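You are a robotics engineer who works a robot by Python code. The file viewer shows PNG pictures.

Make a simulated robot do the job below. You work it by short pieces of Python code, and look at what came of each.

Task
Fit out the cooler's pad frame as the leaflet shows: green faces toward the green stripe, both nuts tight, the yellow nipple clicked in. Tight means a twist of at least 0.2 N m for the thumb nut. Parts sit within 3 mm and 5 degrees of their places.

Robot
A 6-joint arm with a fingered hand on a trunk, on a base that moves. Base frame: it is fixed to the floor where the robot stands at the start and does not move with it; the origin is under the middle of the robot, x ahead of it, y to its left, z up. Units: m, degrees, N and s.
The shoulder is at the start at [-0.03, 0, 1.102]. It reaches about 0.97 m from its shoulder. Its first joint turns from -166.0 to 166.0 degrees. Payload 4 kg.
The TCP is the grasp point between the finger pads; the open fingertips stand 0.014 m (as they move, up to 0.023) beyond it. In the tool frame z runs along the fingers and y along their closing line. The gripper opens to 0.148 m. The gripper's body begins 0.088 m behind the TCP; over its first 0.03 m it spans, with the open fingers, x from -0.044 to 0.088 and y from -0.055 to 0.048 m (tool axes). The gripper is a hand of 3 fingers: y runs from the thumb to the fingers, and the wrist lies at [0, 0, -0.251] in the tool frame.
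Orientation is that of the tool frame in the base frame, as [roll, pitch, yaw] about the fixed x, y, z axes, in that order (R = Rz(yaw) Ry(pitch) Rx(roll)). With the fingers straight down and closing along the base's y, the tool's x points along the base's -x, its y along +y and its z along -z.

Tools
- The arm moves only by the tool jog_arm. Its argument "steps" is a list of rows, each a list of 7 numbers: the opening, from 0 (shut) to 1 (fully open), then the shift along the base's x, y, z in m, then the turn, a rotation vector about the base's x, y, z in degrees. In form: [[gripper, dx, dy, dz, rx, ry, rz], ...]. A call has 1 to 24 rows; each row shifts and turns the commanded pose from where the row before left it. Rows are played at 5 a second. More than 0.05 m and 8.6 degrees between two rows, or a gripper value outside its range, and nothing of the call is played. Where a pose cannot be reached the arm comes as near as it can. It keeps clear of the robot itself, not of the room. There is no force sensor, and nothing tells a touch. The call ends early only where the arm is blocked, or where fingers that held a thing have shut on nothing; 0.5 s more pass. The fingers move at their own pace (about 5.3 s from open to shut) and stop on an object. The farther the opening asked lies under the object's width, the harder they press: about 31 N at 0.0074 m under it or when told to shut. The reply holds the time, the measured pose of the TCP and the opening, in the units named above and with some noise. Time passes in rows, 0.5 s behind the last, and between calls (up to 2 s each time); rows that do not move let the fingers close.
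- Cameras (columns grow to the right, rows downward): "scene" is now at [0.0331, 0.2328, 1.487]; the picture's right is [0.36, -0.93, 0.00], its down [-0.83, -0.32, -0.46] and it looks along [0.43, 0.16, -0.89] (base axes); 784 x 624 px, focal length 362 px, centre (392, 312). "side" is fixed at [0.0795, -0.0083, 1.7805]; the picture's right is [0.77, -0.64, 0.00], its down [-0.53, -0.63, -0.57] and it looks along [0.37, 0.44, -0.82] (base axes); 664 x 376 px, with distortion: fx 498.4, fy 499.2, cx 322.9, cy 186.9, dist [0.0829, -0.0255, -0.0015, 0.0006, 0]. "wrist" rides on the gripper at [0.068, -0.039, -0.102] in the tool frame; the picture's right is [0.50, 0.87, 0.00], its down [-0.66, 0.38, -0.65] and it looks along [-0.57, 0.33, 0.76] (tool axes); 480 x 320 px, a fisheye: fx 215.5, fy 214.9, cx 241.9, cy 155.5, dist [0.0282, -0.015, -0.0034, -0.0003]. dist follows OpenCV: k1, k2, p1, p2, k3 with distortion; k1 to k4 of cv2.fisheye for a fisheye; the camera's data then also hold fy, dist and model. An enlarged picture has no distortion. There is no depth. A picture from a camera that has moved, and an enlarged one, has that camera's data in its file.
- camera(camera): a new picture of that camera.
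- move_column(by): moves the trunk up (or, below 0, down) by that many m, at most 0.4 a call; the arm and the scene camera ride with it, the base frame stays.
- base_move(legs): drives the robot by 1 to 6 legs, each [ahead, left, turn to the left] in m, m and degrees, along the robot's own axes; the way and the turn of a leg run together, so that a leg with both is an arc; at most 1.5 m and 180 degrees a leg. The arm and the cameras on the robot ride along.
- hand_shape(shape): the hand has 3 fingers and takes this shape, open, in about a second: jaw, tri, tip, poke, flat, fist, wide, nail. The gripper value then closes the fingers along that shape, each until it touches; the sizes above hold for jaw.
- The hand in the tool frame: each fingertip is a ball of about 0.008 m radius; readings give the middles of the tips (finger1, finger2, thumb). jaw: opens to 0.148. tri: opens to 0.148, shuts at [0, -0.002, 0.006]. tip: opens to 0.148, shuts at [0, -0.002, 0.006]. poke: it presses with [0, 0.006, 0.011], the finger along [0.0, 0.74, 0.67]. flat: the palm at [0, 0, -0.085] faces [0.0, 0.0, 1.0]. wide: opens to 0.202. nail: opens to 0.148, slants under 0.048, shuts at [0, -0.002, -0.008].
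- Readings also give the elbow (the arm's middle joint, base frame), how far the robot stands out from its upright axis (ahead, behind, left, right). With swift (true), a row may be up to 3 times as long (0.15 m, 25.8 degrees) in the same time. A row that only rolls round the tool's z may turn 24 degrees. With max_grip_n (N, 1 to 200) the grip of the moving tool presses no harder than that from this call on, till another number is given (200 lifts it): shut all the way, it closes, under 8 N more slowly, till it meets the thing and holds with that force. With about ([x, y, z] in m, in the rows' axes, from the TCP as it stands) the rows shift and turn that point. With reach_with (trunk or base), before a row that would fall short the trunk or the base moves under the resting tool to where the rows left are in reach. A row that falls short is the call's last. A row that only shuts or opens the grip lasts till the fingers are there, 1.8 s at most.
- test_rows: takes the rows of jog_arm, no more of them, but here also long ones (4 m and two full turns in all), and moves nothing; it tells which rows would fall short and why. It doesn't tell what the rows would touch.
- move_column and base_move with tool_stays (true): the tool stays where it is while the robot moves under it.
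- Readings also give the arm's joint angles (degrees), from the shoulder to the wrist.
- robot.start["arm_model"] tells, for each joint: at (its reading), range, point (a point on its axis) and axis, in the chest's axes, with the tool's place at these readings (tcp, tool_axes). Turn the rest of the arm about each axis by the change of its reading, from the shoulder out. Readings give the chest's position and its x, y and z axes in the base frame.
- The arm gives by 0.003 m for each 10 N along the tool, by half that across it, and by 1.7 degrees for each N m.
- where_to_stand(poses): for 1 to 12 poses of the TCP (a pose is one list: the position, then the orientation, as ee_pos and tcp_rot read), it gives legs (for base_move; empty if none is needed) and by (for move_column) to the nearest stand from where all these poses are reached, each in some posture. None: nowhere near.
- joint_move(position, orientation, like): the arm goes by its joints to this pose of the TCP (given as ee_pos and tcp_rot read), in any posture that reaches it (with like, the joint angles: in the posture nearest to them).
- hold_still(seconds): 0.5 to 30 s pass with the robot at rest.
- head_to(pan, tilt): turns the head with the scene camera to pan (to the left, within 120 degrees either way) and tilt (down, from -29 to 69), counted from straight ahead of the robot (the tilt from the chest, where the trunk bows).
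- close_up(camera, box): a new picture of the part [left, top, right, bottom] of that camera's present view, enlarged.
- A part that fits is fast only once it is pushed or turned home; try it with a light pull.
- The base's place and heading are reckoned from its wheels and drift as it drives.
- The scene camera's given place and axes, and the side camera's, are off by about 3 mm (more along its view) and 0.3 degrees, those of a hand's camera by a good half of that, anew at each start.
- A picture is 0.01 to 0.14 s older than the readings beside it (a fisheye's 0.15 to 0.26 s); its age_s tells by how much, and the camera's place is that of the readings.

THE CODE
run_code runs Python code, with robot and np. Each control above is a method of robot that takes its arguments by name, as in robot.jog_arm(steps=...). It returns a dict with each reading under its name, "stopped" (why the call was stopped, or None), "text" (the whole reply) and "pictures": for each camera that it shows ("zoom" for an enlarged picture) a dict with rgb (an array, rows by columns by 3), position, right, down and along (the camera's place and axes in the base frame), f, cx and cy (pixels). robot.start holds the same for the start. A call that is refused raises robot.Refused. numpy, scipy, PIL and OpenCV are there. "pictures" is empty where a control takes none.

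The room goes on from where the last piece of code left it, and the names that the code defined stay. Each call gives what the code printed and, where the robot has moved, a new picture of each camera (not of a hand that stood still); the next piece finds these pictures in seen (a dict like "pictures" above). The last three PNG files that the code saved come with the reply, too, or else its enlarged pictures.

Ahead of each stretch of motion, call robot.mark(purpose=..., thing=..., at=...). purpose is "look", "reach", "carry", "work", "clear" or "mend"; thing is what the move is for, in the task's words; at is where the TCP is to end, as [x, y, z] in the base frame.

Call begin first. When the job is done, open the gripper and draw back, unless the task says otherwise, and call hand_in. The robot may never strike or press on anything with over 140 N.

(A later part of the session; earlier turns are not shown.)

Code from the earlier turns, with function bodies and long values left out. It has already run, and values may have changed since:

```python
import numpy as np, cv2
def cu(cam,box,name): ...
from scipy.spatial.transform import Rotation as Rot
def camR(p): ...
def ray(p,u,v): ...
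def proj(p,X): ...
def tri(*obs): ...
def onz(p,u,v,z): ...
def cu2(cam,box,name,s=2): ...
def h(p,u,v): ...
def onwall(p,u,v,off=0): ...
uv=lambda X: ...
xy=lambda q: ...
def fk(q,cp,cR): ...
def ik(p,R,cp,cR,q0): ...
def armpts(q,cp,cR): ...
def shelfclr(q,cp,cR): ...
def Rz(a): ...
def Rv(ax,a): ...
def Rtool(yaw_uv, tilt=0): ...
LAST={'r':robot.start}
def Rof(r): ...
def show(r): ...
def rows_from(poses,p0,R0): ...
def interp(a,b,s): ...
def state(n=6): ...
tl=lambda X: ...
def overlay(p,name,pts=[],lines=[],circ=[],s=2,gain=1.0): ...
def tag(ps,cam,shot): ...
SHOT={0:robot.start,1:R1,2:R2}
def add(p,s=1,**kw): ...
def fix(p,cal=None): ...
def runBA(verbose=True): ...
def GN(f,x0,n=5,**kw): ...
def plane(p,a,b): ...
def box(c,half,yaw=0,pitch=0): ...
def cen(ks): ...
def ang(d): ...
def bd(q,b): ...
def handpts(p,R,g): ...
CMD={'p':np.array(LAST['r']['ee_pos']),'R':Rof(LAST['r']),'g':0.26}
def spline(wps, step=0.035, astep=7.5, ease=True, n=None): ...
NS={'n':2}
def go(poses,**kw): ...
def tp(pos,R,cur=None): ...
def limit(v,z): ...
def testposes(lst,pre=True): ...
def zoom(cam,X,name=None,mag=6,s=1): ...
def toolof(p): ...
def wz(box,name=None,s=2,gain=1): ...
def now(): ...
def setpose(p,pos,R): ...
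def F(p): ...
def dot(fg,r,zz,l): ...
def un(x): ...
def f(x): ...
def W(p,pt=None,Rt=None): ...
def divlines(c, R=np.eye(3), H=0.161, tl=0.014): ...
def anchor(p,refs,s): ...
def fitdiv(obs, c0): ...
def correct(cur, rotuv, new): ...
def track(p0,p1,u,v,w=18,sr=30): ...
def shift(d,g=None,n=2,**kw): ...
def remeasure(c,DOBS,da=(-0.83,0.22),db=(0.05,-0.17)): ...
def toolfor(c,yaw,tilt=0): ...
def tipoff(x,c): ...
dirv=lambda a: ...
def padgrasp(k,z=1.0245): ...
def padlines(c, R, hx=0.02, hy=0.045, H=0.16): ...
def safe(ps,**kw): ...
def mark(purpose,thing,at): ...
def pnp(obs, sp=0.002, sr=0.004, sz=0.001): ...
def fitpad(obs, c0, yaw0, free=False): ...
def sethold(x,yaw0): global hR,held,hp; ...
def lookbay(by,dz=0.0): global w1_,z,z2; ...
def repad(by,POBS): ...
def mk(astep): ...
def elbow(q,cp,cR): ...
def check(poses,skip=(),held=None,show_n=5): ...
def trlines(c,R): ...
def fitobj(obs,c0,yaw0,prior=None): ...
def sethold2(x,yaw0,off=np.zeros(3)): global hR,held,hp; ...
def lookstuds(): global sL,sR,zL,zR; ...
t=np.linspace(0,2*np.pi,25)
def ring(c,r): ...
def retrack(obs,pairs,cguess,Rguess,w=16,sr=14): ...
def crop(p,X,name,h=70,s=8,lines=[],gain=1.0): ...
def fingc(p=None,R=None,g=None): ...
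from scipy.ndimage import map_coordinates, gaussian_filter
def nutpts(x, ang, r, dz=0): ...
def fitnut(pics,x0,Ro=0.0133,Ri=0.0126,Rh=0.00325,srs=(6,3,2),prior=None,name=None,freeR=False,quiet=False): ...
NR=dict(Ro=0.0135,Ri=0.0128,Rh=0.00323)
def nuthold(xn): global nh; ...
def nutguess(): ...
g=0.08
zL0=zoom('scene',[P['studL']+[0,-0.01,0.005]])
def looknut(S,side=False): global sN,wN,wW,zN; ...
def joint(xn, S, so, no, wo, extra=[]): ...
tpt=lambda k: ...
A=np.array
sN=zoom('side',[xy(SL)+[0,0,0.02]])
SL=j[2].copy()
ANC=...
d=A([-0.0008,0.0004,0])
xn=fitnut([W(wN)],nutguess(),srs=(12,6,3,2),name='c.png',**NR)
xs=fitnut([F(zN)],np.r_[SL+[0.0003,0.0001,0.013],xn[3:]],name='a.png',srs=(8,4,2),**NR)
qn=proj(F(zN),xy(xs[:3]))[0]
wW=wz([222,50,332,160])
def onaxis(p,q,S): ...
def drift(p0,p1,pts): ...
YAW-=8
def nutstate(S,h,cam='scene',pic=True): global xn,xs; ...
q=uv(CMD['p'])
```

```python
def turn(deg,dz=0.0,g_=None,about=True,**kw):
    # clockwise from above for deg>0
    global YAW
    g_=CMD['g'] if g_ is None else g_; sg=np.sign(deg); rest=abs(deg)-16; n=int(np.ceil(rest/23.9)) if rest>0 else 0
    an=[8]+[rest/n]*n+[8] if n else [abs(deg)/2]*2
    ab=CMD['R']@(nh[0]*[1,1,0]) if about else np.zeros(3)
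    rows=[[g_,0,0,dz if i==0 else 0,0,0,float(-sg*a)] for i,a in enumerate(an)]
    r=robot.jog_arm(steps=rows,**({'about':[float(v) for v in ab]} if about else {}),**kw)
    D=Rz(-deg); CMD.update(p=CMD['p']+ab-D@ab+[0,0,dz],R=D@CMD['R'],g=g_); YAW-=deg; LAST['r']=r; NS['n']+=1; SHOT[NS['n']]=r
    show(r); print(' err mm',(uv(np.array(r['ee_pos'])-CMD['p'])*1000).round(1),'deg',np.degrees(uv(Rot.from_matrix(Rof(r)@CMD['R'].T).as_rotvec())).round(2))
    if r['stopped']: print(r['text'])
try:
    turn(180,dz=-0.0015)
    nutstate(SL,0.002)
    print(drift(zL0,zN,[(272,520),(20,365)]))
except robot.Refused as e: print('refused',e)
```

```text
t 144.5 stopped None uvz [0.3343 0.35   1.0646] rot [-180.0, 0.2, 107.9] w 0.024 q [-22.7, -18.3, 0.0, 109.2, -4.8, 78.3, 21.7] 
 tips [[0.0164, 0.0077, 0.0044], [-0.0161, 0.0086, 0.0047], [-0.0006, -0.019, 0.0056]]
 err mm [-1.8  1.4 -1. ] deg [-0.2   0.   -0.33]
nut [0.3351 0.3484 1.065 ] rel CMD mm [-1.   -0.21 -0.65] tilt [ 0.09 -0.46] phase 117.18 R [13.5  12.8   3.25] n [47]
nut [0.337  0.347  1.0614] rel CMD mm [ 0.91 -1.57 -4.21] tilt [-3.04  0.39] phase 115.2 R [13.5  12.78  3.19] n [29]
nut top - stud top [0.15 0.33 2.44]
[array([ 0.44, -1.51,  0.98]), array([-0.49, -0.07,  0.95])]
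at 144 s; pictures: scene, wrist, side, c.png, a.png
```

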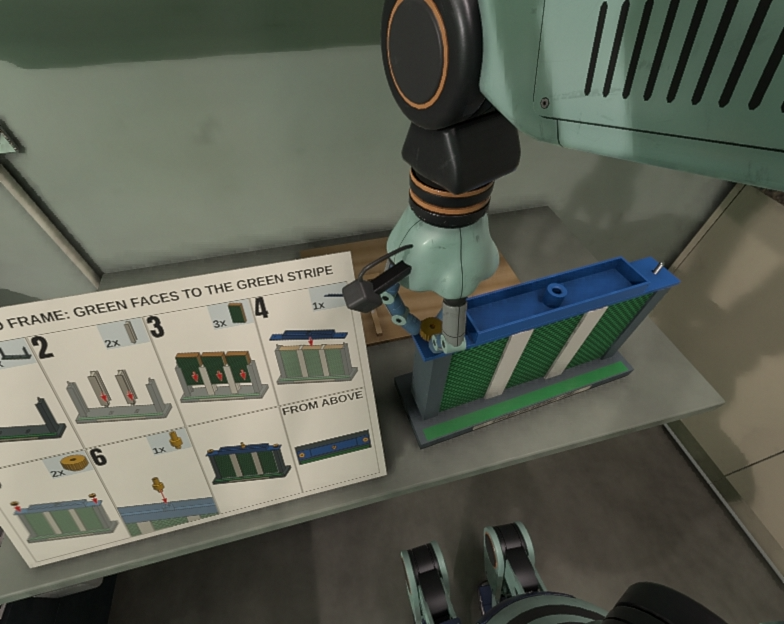

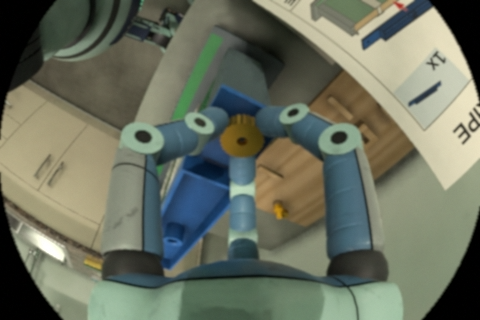

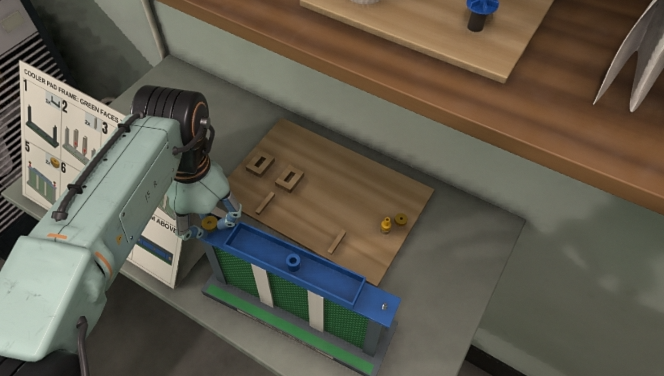

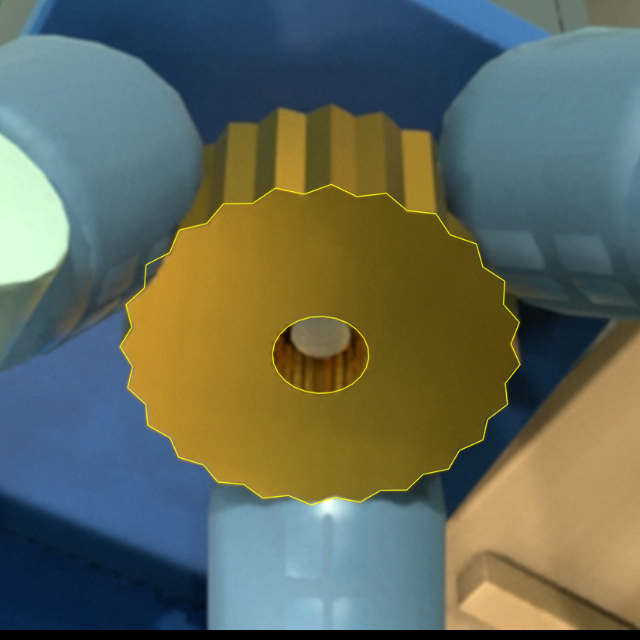

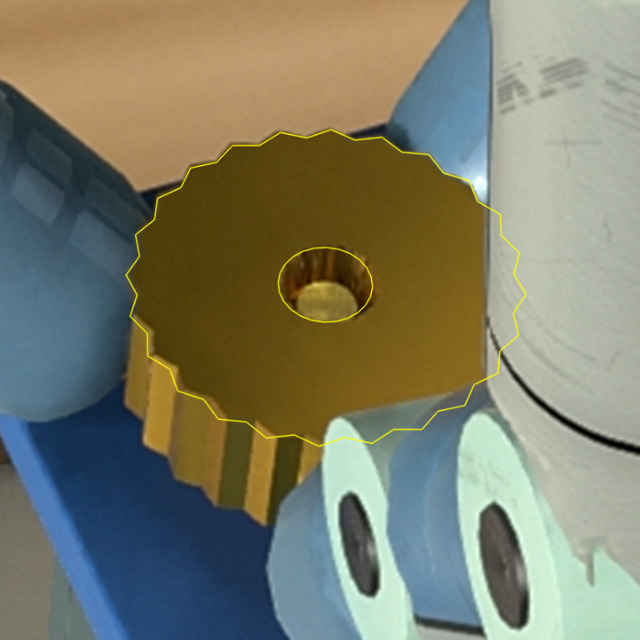

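```python
def studdepth(p,xn,name=None):
    # depth of the stud's flat top under the nut's top, from its rim inside the bore
    im=gaussian_filter(p['rgb'].astype(float),(0.7,0.7,0)); sc=im[...,2]-0.35*im[...,0]
    dv=uv(p['position'])-xn[:3]; a0=np.arctan2(dv[1],dv[0])+np.pi; a=a0+np.linspace(-1.0,1.0,31)-xn[5]; best=[]
    ds=np.arange(-0.002,0.0045,0.00002)
    for d in ds:
        qi,qo=proj(p,nutpts(xn,a,0.0019,-d)),proj(p,nutpts(xn,a,0.00215,-d))
        best.append((map_coordinates(sc,[qi[:,1]-.5,qi[:,0]-.5],order=1)-map_coordinates(sc,[qo[:,1]-.5,qo[:,0]-.5],order=1)).mean())
    d=ds[np.argmax(best)]; print('stud depth mm',round(d*1000,2),'score',round(max(best),1))
    if name: crop(p,xy(xn[:3]),name,h=45,s=7,lines=[nutpts(xn,t,0.00202,-d)],gain=1.6)
    return d
studdepth(W(wN),xn)
turn(146,dz=-0.0005)
nutstate(SL,0.0016)
studdepth(W(wN),xn,'b.png')
print(drift(zL0,zN,[(272,520),(20,365)]))
```

```text
stud depth mm 2.4 score 18.2
t 146.4 stopped None uvz [0.3328 0.3485 1.0647] rot [-179.6, 0.0, -38.0] w 0.0246 q [-22.3, -18.9, 0.0, 109.7, -4.5, 77.8, 167.1] 
 tips [[0.015, 0.0089, 0.0048], [-0.0171, 0.0087, 0.0043], [-0.0003, -0.0186, 0.0048]]
 err mm [-1.6  0.9 -0.4] deg [ 0.22 -0.33 -0.23]
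nut [0.3344 0.3486 1.0644] rel CMD mm [-0.02  0.92 -0.73] tilt [0.21 0.4 ] phase -30.7 R [13.5 12.8  3.2] n [68]
nut [0.3333 0.3484 1.0658] rel CMD mm [-1.15  0.77  0.69] tilt [0.79 0.12] phase -29.57 R [13.5  12.84  3.21] n [24]
nut top - stud top [0.04 0.08 1.7 ]
stud depth mm 1.98 score 21.0
[array([ 0.23, -0.15,  0.99]), array([-0.67,  0.81,  0.96])]
at 146 s; pictures: scene, wrist, side, c.png, a.png, b.png
```

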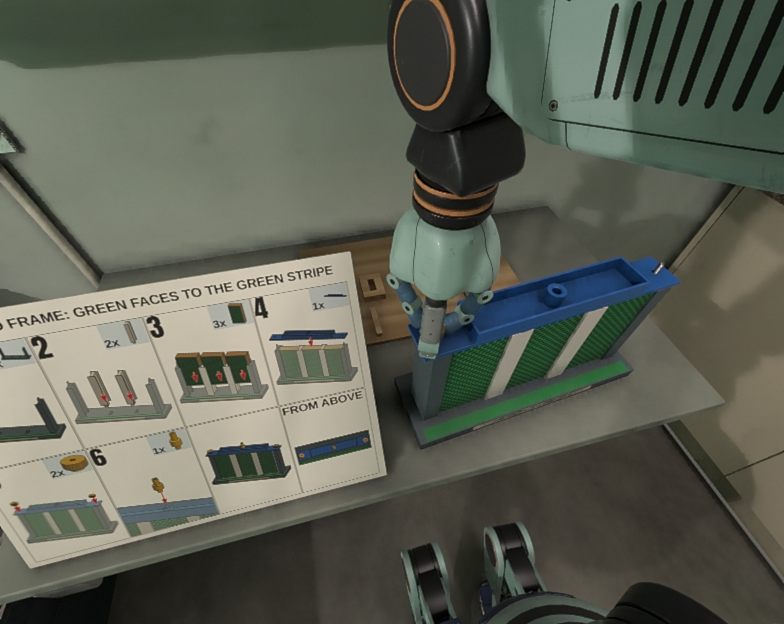

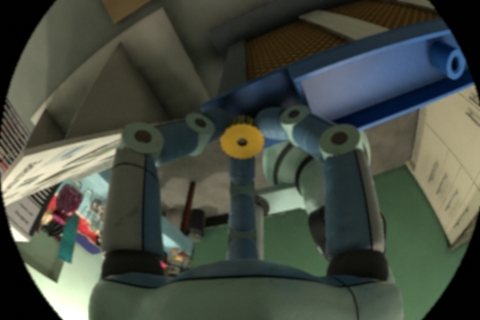

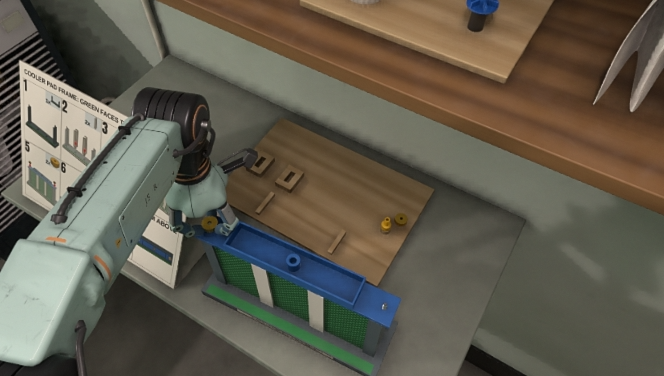

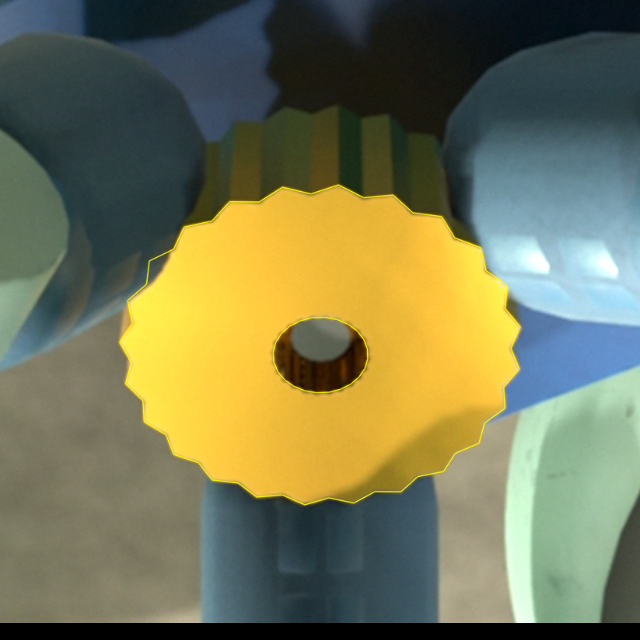

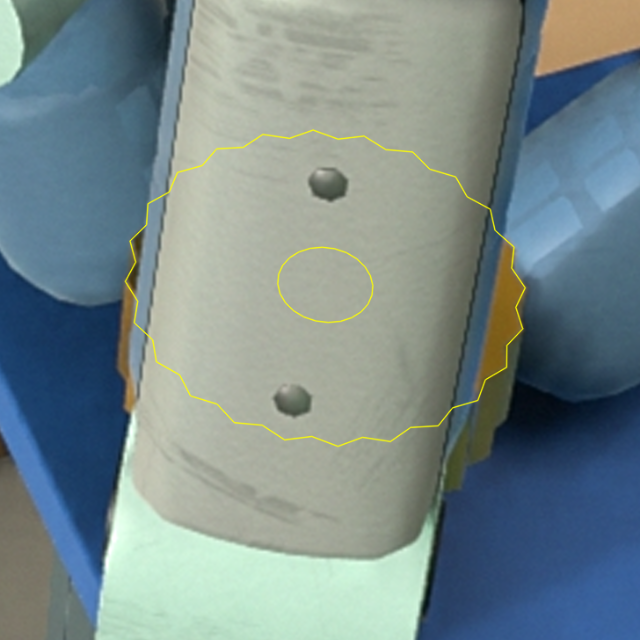

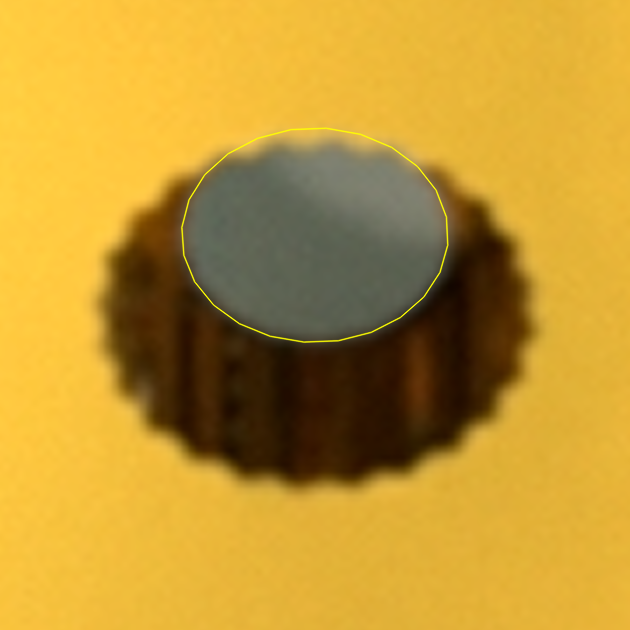

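```python
def rewind(deg,d=(0,0,0),gc=0.08,**kw):
    global YAW,nh
    d=xy(A(d,float)); rest=deg-16; n=int(np.ceil(rest/23.9)); gn=nutguess()
    rows=[[0.2,0,0,0,0,0,0],[0.2,d[0],d[1],0.006,0,0,0],[0.245,0,0,0,0,0,8]]+[[0.245,0,0,0,0,0,rest/n]]*n+[[0.245,0,0,-0.002,0,0,8],[0.21,0,0,-0.004+d[2],0,0,0],[0.21,0,0,0,0,0,0],[gc,0,0,0,0,0,0]]
    r=robot.jog_arm(steps=[[float(v) for v in w] for w in rows],**kw)
    CMD.update(p=CMD['p']+d,R=Rz(deg)@CMD['R'],g=gc); YAW+=deg; LAST['r']=r; NS['n']+=1; SHOT[NS['n']]=r; nuthold(gn)
    show(r); print(' err mm',(uv(np.array(r['ee_pos'])-CMD['p'])*1000).round(1),'deg',np.degrees(uv(Rot.from_matrix(Rof(r)@CMD['R'].T).as_rotvec())).round(2))
    if r['stopped']: print(r['text'])
print(uv(CMD['p']),YAW)
rewind(334,(0.0006,0.0004,-0.0002))
nutstate(SL,0.0018)
studdepth(W(wN),xn,'b.png')
print(drift(zL0,zN,[(272,520),(20,365)]))
```

```text
[0.3344 0.3476 1.0651] -146
t 152.3 stopped None uvz [0.3343 0.3489 1.0638] rot [179.8, -0.1, -63.7] w 0.0274 q [-22.4, -18.6, 0.0, 109.5, -4.7, 78.2, -166.8] 
 tips [[0.0158, 0.0092, 0.0053], [-0.0173, 0.0104, 0.0047], [0.0003, -0.0198, 0.0041]]
 err mm [-0.7  0.9 -1.1] deg [-0.13  0.18  0.07]
nut [0.3354 0.3487 1.0652] rel CMD mm [0.39 0.63 0.23] tilt [ 0.32 -0.02] phase -30.84 R [13.5 12.8  3.2] n [71]
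nut [0.3345 0.3478 1.0642] rel CMD mm [-0.56 -0.25 -0.73] tilt [-0.26  0.25] phase -30.9 R [13.5  12.82  3.19] n [54]
nut top - stud top [0.01 0.01 1.8 ]
stud depth mm 1.98 score 23.9
[array([ 1.  , -0.65,  0.98]), array([-0.65,  1.36,  0.95])]
at 152 s; pictures: scene, wrist, side, c.png, a.png, b.png
```

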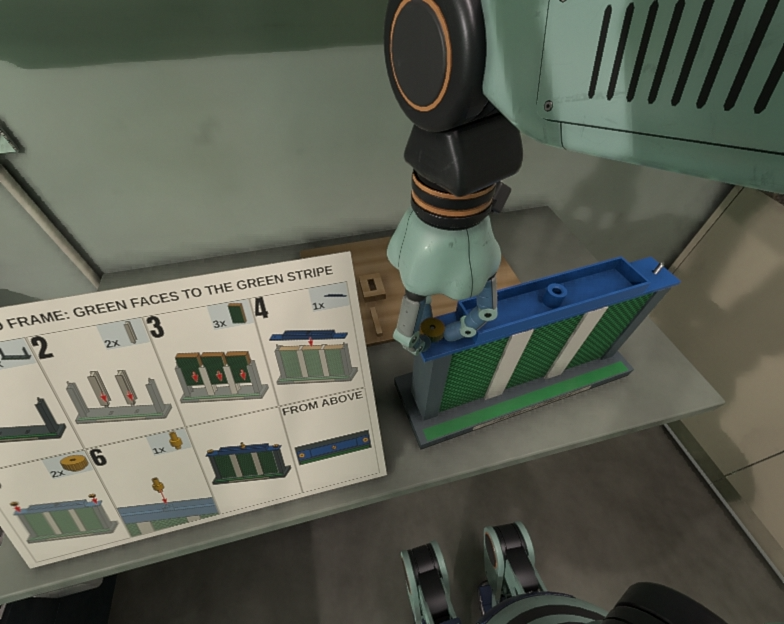

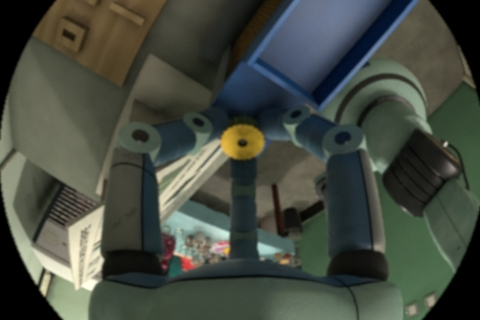

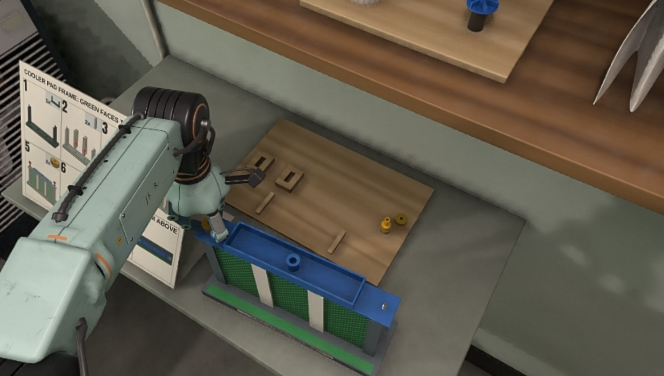

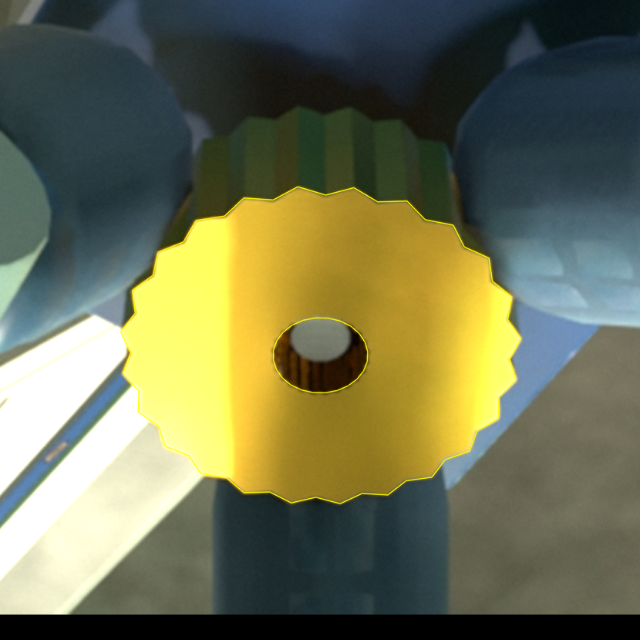

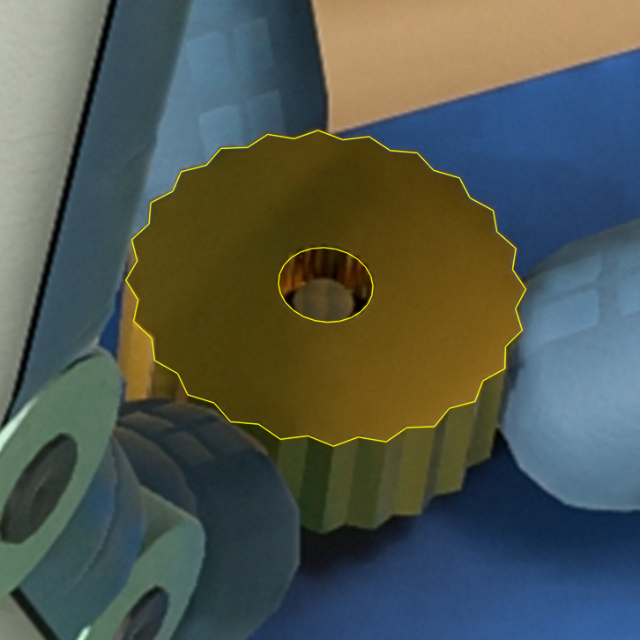

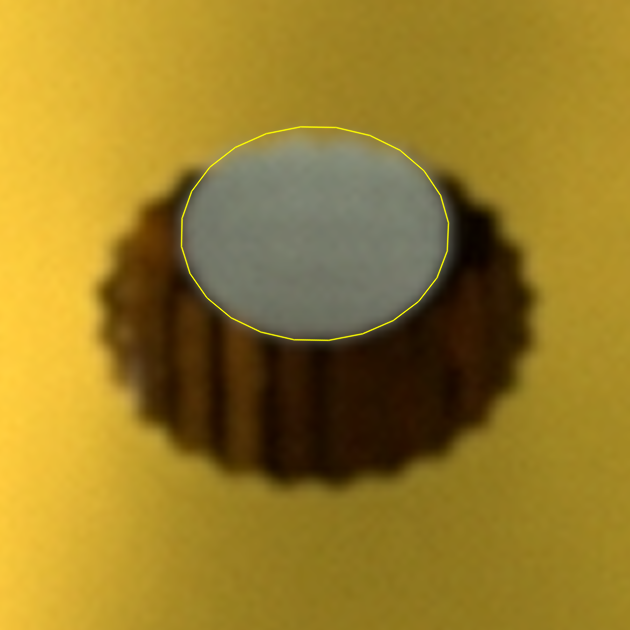

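```python
ph0=np.degrees(xn[5])
turn(334,dz=-0.0006)
nutstate(SL,0.0009,cam='side')
print('lag',(np.degrees(xn[5])-(ph0-334)+180)%360-180)
studdepth(W(wN),xn,'b.png')
print(drift(zL0,zN,[(272,520),(20,365)]))
```

```text
t 155.9 stopped None uvz [0.3351 0.3484 1.0625] rot [-179.9, 0.0, -38.3] w 0.027 q [-22.4, -18.5, 0.0, 109.7, -4.5, 77.8, 167.5] 
 tips [[0.0166, 0.0095, 0.0051], [-0.0159, 0.011, 0.0051], [0.0001, -0.0191, 0.0047]]
 err mm [-0.3  0.5 -1.8] deg [ 0.06 -0.08 -0.53]
nut [0.3348 0.3481 1.0642] rel CMD mm [-0.55  0.22 -0.1 ] tilt [0.1  0.21] phase -1.18 R [13.5  12.81  3.19] n [68]
nut [0.3345 0.3469 1.0639] rel CMD mm [-0.78 -0.98 -0.38] tilt [-0.17 -0.2 ] phase -1.49 R [13.5  12.85  3.2 ] n [72]
nut top - stud top [-0.15  0.1   1.34]
lag 3.657842626175011
stud depth mm 1.08 score 26.2
[array([-0.99,  0.3 ,  0.98]), array([-1.86,  1.24,  0.95])]
at 156 s; pictures: scene, wrist, side, c.png, a.png, b.png
```

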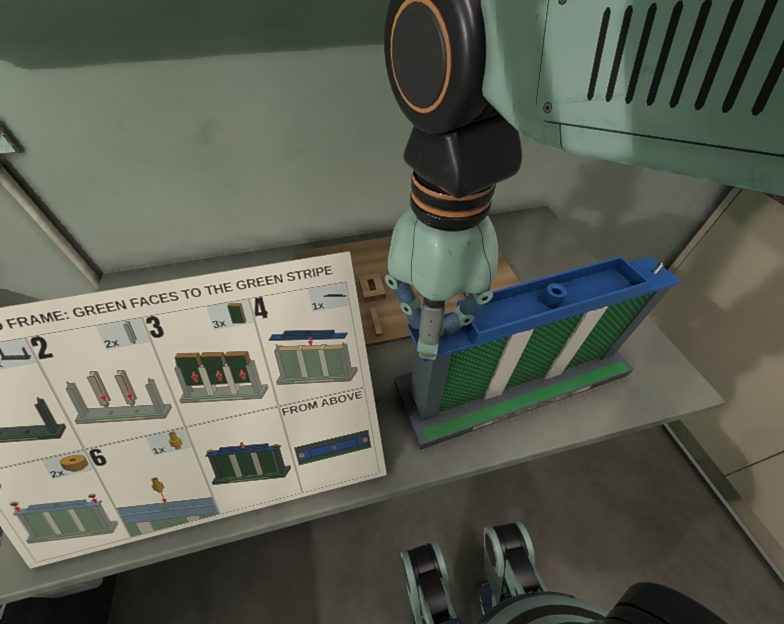

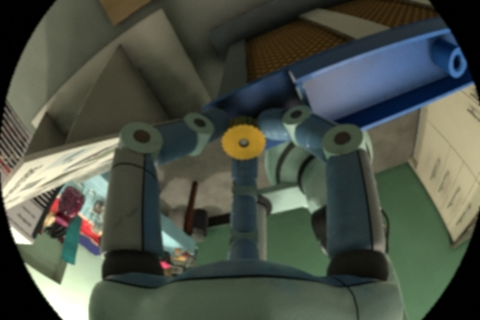

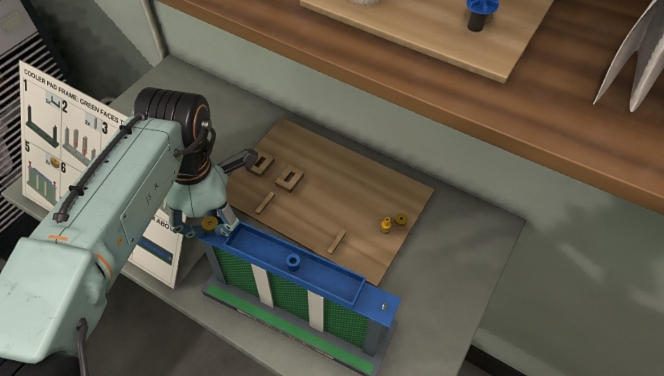

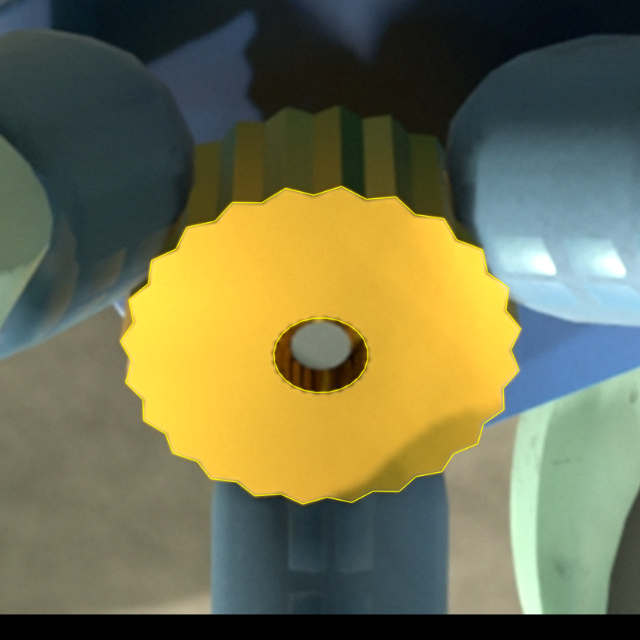

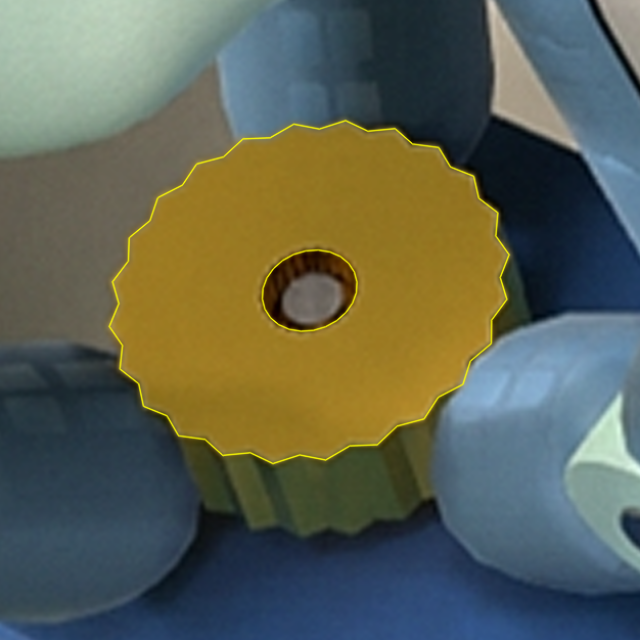

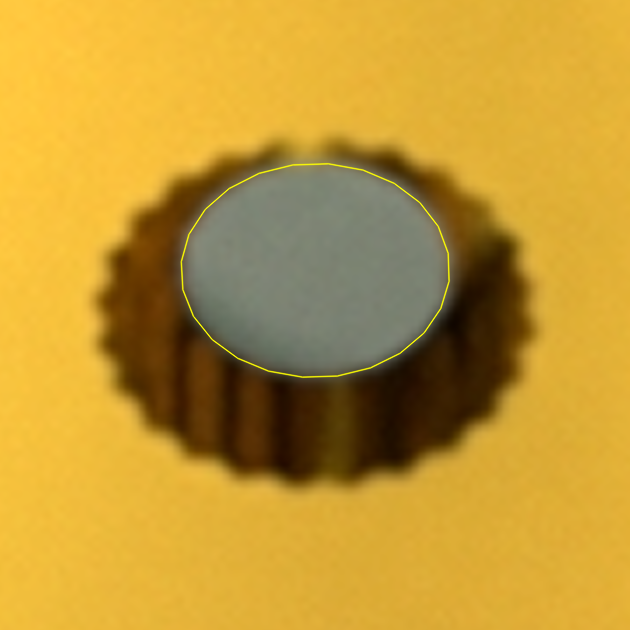

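```python
rewind(334,(-0.0002,0.0003,-0.0002),gc=0.05,max_grip_n=18)
nutstate(SL,0.001,pic=False); studdepth(W(wN),xn)
ph0=np.degrees(xn[5])
turn(110,dz=-0.0003)
nutstate(SL,0.0007)
print('lag',(np.degrees(xn[5])-(ph0-110)+180)%360-180)
studdepth(W(wN),xn,'b.png')
print(drift(zL0,zN,[(272,520),(20,365)]))
```

```text
t 160.6 stopped None uvz [0.3329 0.3487 1.0627] rot [180.0, -0.2, -64.0] w 0.0277 q [-22.6, -18.7, 0.0, 109.8, -4.8, 78.0, -166.4] 
 tips [[0.0151, 0.0079, 0.0042], [-0.0161, 0.0092, 0.0034], [0.0001, -0.0191, 0.0047]]
 err mm [-2.3  0.5 -1.4] deg [-0.2  -0.03 -0.23]
nut [0.3359 0.3487 1.0636] rel CMD mm [ 0.8   0.52 -0.51] tilt [0.51 0.07] phase -1.4 R [13.5  12.81  3.18] n [66]
nut [0.3351 0.3474 1.0625] rel CMD mm [-0.05 -0.79 -1.57] tilt [-0.05 -0.05] phase -1.31 R [13.5 12.8  3.2] n [45]
nut top - stud top [-0.02 -0.04  1.08]
stud depth mm 1.06 score 29.6
t 162.2 stopped None uvz [0.3338 0.3506 1.0625] rot [-179.8, 0.0, -174.1] w 0.0272 q [-23.0, -18.3, 0.0, 109.5, -4.9, 78.0, -55.9] 
 tips [[0.0162, 0.0098, 0.0046], [-0.0147, 0.0081, 0.0042], [0.0001, -0.0191, 0.0047]]
 err mm [-1.9  0.9 -1.3] deg [-0.2   0.04 -0.33]
nut [0.3352 0.3485 1.0635] rel CMD mm [-0.5  -1.21 -0.35] tilt [ 0.03 -0.48] phase -108.29 R [13.5  12.81  3.19] n [41]
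nut [0.3346 0.348  1.0629] rel CMD mm [-1.09 -1.63 -0.89] tilt [ 0.69 -0.05] phase -108.81 R [13.5  12.81  3.21] n [45]
nut top - stud top [0.13 0.3  0.58]
lag 3.112346700687226
stud depth mm 0.76 score 23.9
[array([-1.93, -0.37,  0.98]), array([-1.75,  0.86,  0.95])]
at 162 s; pictures: scene, wrist, side, c.png, a.png, b.png
```

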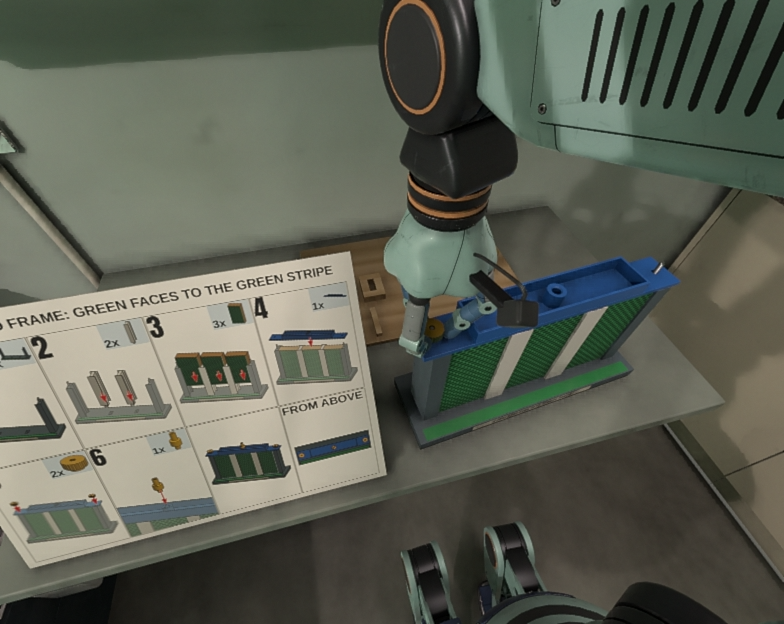

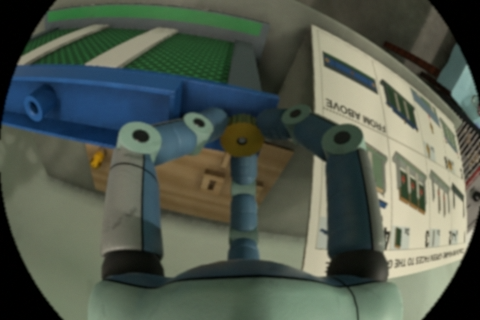

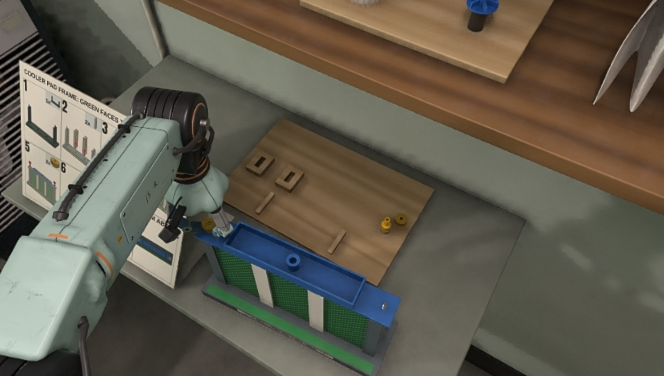

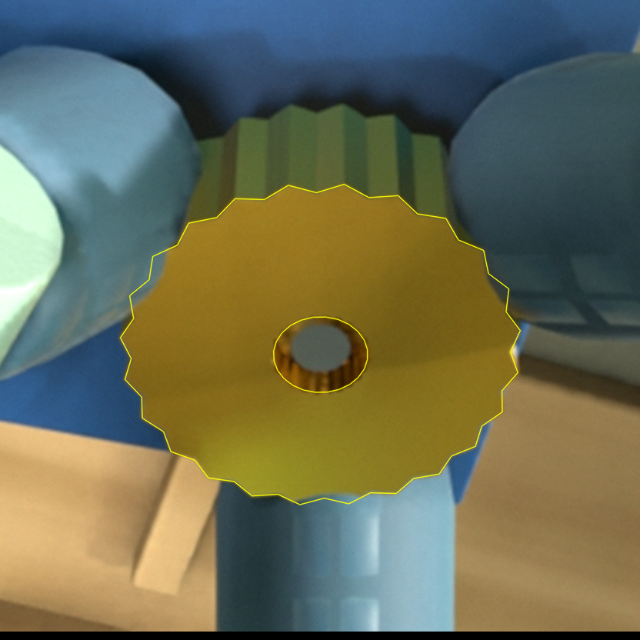

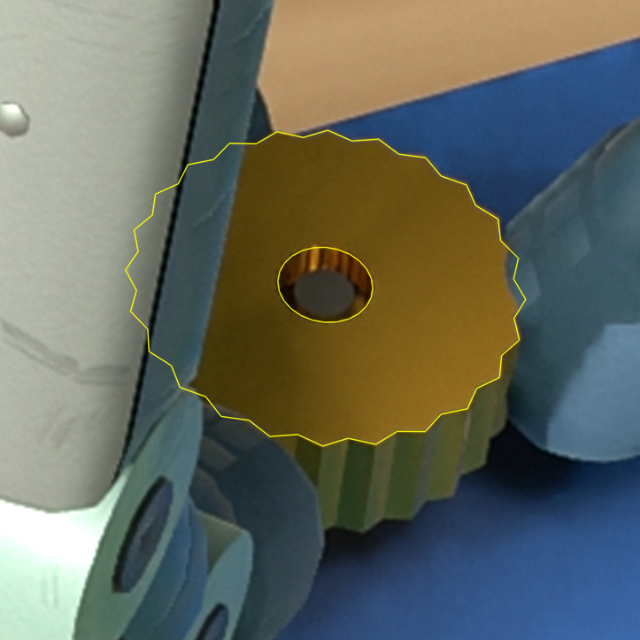

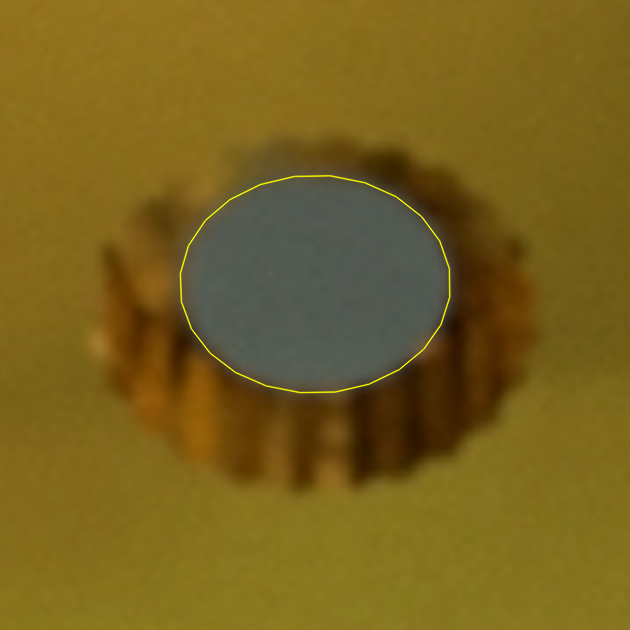

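```python
turn(120,dz=-0.0003)
nutstate(SL,0.0004,cam='side')
lag=(np.degrees(xn[5])-(ph0-230)+180)%360-180; print('lag',lag)
d=studdepth(W(wN),xn,'b.png')
print(drift(zL0,zN,[(272,520),(20,365)]))
if abs(lag-3.5)<2.5 and d<0.00048:
    turn(104,dz=-0.0002)
    nutstate(SL,0.0002,cam='side')
    lag=(np.degrees(xn[5])-(ph0-334)+180)%360-180; print('lag',lag)
    d=studdepth(W(wN),xn,'b.png')
    print(drift(zL0,zN,[(272,520),(20,365)]))
```

```text
t 164.0 stopped None uvz [0.3337 0.3483 1.0625] rot [179.9, 0.1, 66.1] w 0.0265 q [-22.3, -18.5, 0.0, 109.7, -4.7, 77.8, 63.3] 
 tips [[0.014, 0.0082, 0.0045], [-0.0147, 0.0084, 0.0052], [0.0001, -0.0191, 0.0047]]
 err mm [-2.3  0.9 -1. ] deg [-0.14 -0.01 -0.13]
nut [0.335  0.3486 1.063 ] rel CMD mm [-1.03  1.21 -0.47] tilt [-0.44 -0.4 ] phase 130.9 R [13.5  12.81  3.19] n [47]
nut [0.3351 0.3479 1.0616] rel CMD mm [-0.86  0.45 -1.95] tilt [0.85 0.29] phase 130.82 R [13.5 12.8  3.2] n [41]
nut top - stud top [-0.18  0.12  0.67]
lag 2.3058430232056253
stud depth mm 0.46 score 32.0
[array([-0.35, -1.77,  0.97]), array([-1.97,  0.72,  0.96])]
t 165.5 stopped None uvz [0.3317 0.3482 1.0625] rot [-179.8, 0.0, -38.2] w 0.0265 q [-22.3, -19.0, 0.0, 110.2, -4.5, 77.6, 167.5] 
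 tips [[0.014, 0.0082, 0.0045], [-0.0145, 0.0075, 0.0036], [0.0001, -0.0191, 0.0047]]
 err mm [-1.8  0.3 -0.8] deg [ 0.11 -0.17 -0.43]
nut [0.3348 0.3488 1.0628] rel CMD mm [ 1.25  0.84 -0.57] tilt [0.37 0.3 ] phase 25.92 R [13.5  12.8   3.19] n [58]
nut [0.3347 0.3472 1.0625] rel CMD mm [ 1.18 -0.74 -0.79] tilt [0.24 0.08] phase 26.39 R [13.5  12.83  3.23] n [53]
nut top - stud top [-0.13  0.09  0.38]
lag 1.3206196298579016
stud depth mm 0.14 score 30.9
[array([ 0.26, -0.87,  0.98]), array([-0.95,  0.78,  0.95])]
at 165 s; pictures: scene, wrist, side, c.png, a.png, b.png
```

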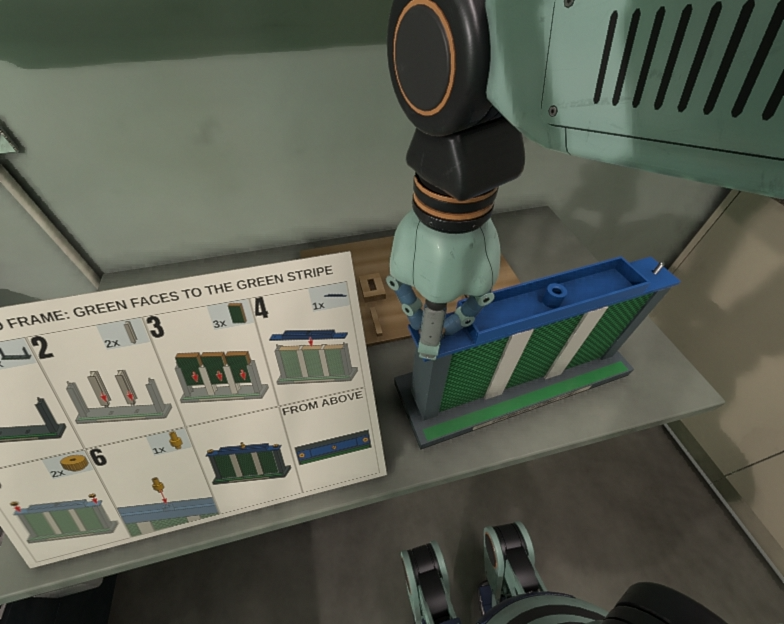

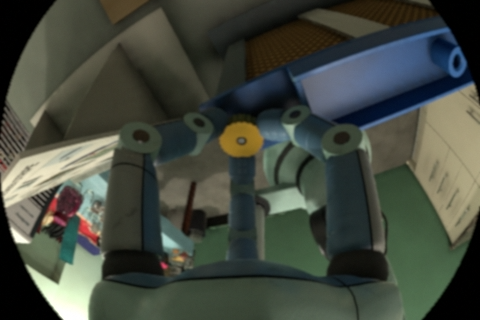

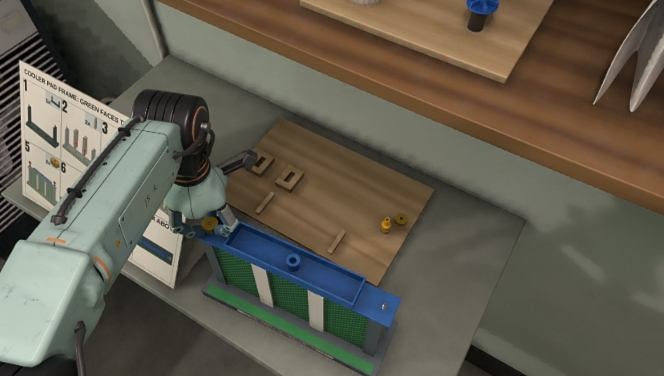

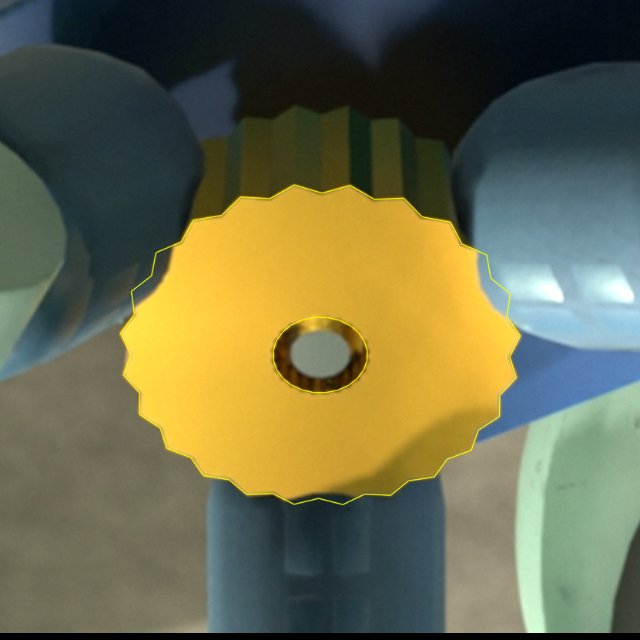

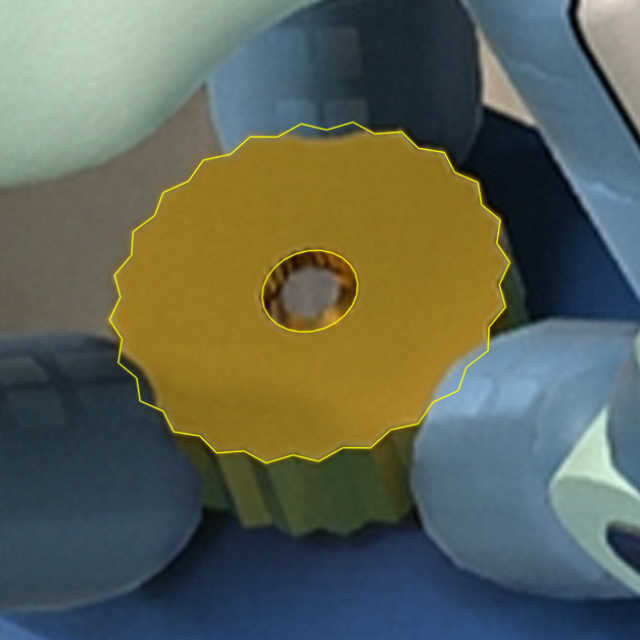

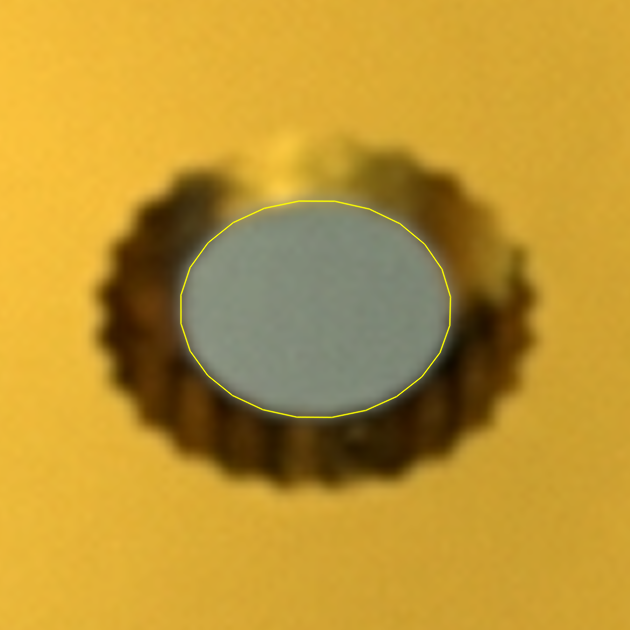

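```python
q=uv(CMD['p']); print(q)
rewind(334,(0.3354-q[0],0.3486-q[1],-0.0014),gc=0.05,max_grip_n=18)
nutstate(SL,0.0001,pic=False); studdepth(W(wN),xn)
ph0=np.degrees(xn[5]); Y0=YAW
def stage(a,S,cam='scene',h=0.0,**kw):
    turn(a,**kw); nutstate(S,h,cam=cam)
    lag=(np.degrees(xn[5])-(ph0-(Y0-YAW))+180)%360-180; print('turned',Y0-YAW,'lag',round(lag,2))
    return lag,studdepth(W(wN),xn,'b.png')
stage(72,SL,cam='side',about=False)
print(drift(zL0,zN,[(272,520),(20,365)]))
```

```text
[0.3335 0.3479 1.0633]
t 170.5 stopped None uvz [0.3341 0.3492 1.0606] rot [179.7, -0.1, -64.0] w 0.0265 q [-22.4, -18.3, 0.0, 109.8, -4.7, 77.7, -166.6] 
 tips [[0.0166, 0.0089, 0.004], [-0.0173, 0.0089, 0.0036], [-0.0004, -0.0174, 0.004]]
 err mm [-1.3  0.6 -1.3] deg [-0.14  0.28 -0.23]
nut [0.3345 0.3484 1.0634] rel CMD mm [-0.88 -0.17  1.46] tilt [ 0.4  -0.19] phase 26.35 R [13.5  12.81  3.18] n [60]
nut [0.3345 0.3479 1.0623] rel CMD mm [-0.92 -0.72  0.42] tilt [-0.36  0.18] phase 26.46 R [13.5  12.81  3.2 ] n [44]
nut top - stud top [ 0.05  0.11 -0.08]
stud depth mm 0.14 score 29.4
t 172.0 stopped None uvz [0.3346 0.3474 1.0611] rot [-179.9, -0.1, -135.7] w 0.0265 q [-22.5, -18.5, 0.0, 110.0, -4.8, 77.6, -94.8] 
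 tips [[0.0166, 0.0089, 0.004], [-0.0159, 0.0084, 0.0042], [-0.0004, -0.0174, 0.004]]
 err mm [-0.8 -1.2 -0.8] deg [-0.13  0.05  0.07]
nut [0.3351 0.3491 1.0631] rel CMD mm [-0.25  0.46  1.16] tilt [ 0.18 -0.43] phase -44.64 R [13.5  12.81  3.18] n [55]
nut [0.3346 0.3471 1.0626] rel CMD mm [-0.79 -1.5   0.64] tilt [-0.08 -1.23] phase -44.62 R [13.5  12.83  3.23] n [23]
nut top - stud top [-0.18  0.12  0.22]
turned 72 lag 1.0
stud depth mm -0.04 score 30.6
[array([ 2.06, -0.88,  0.98]), array([-1.29,  0.64,  0.95])]
at 172 s; pictures: scene, wrist, side, c.png, a.png, b.png
```

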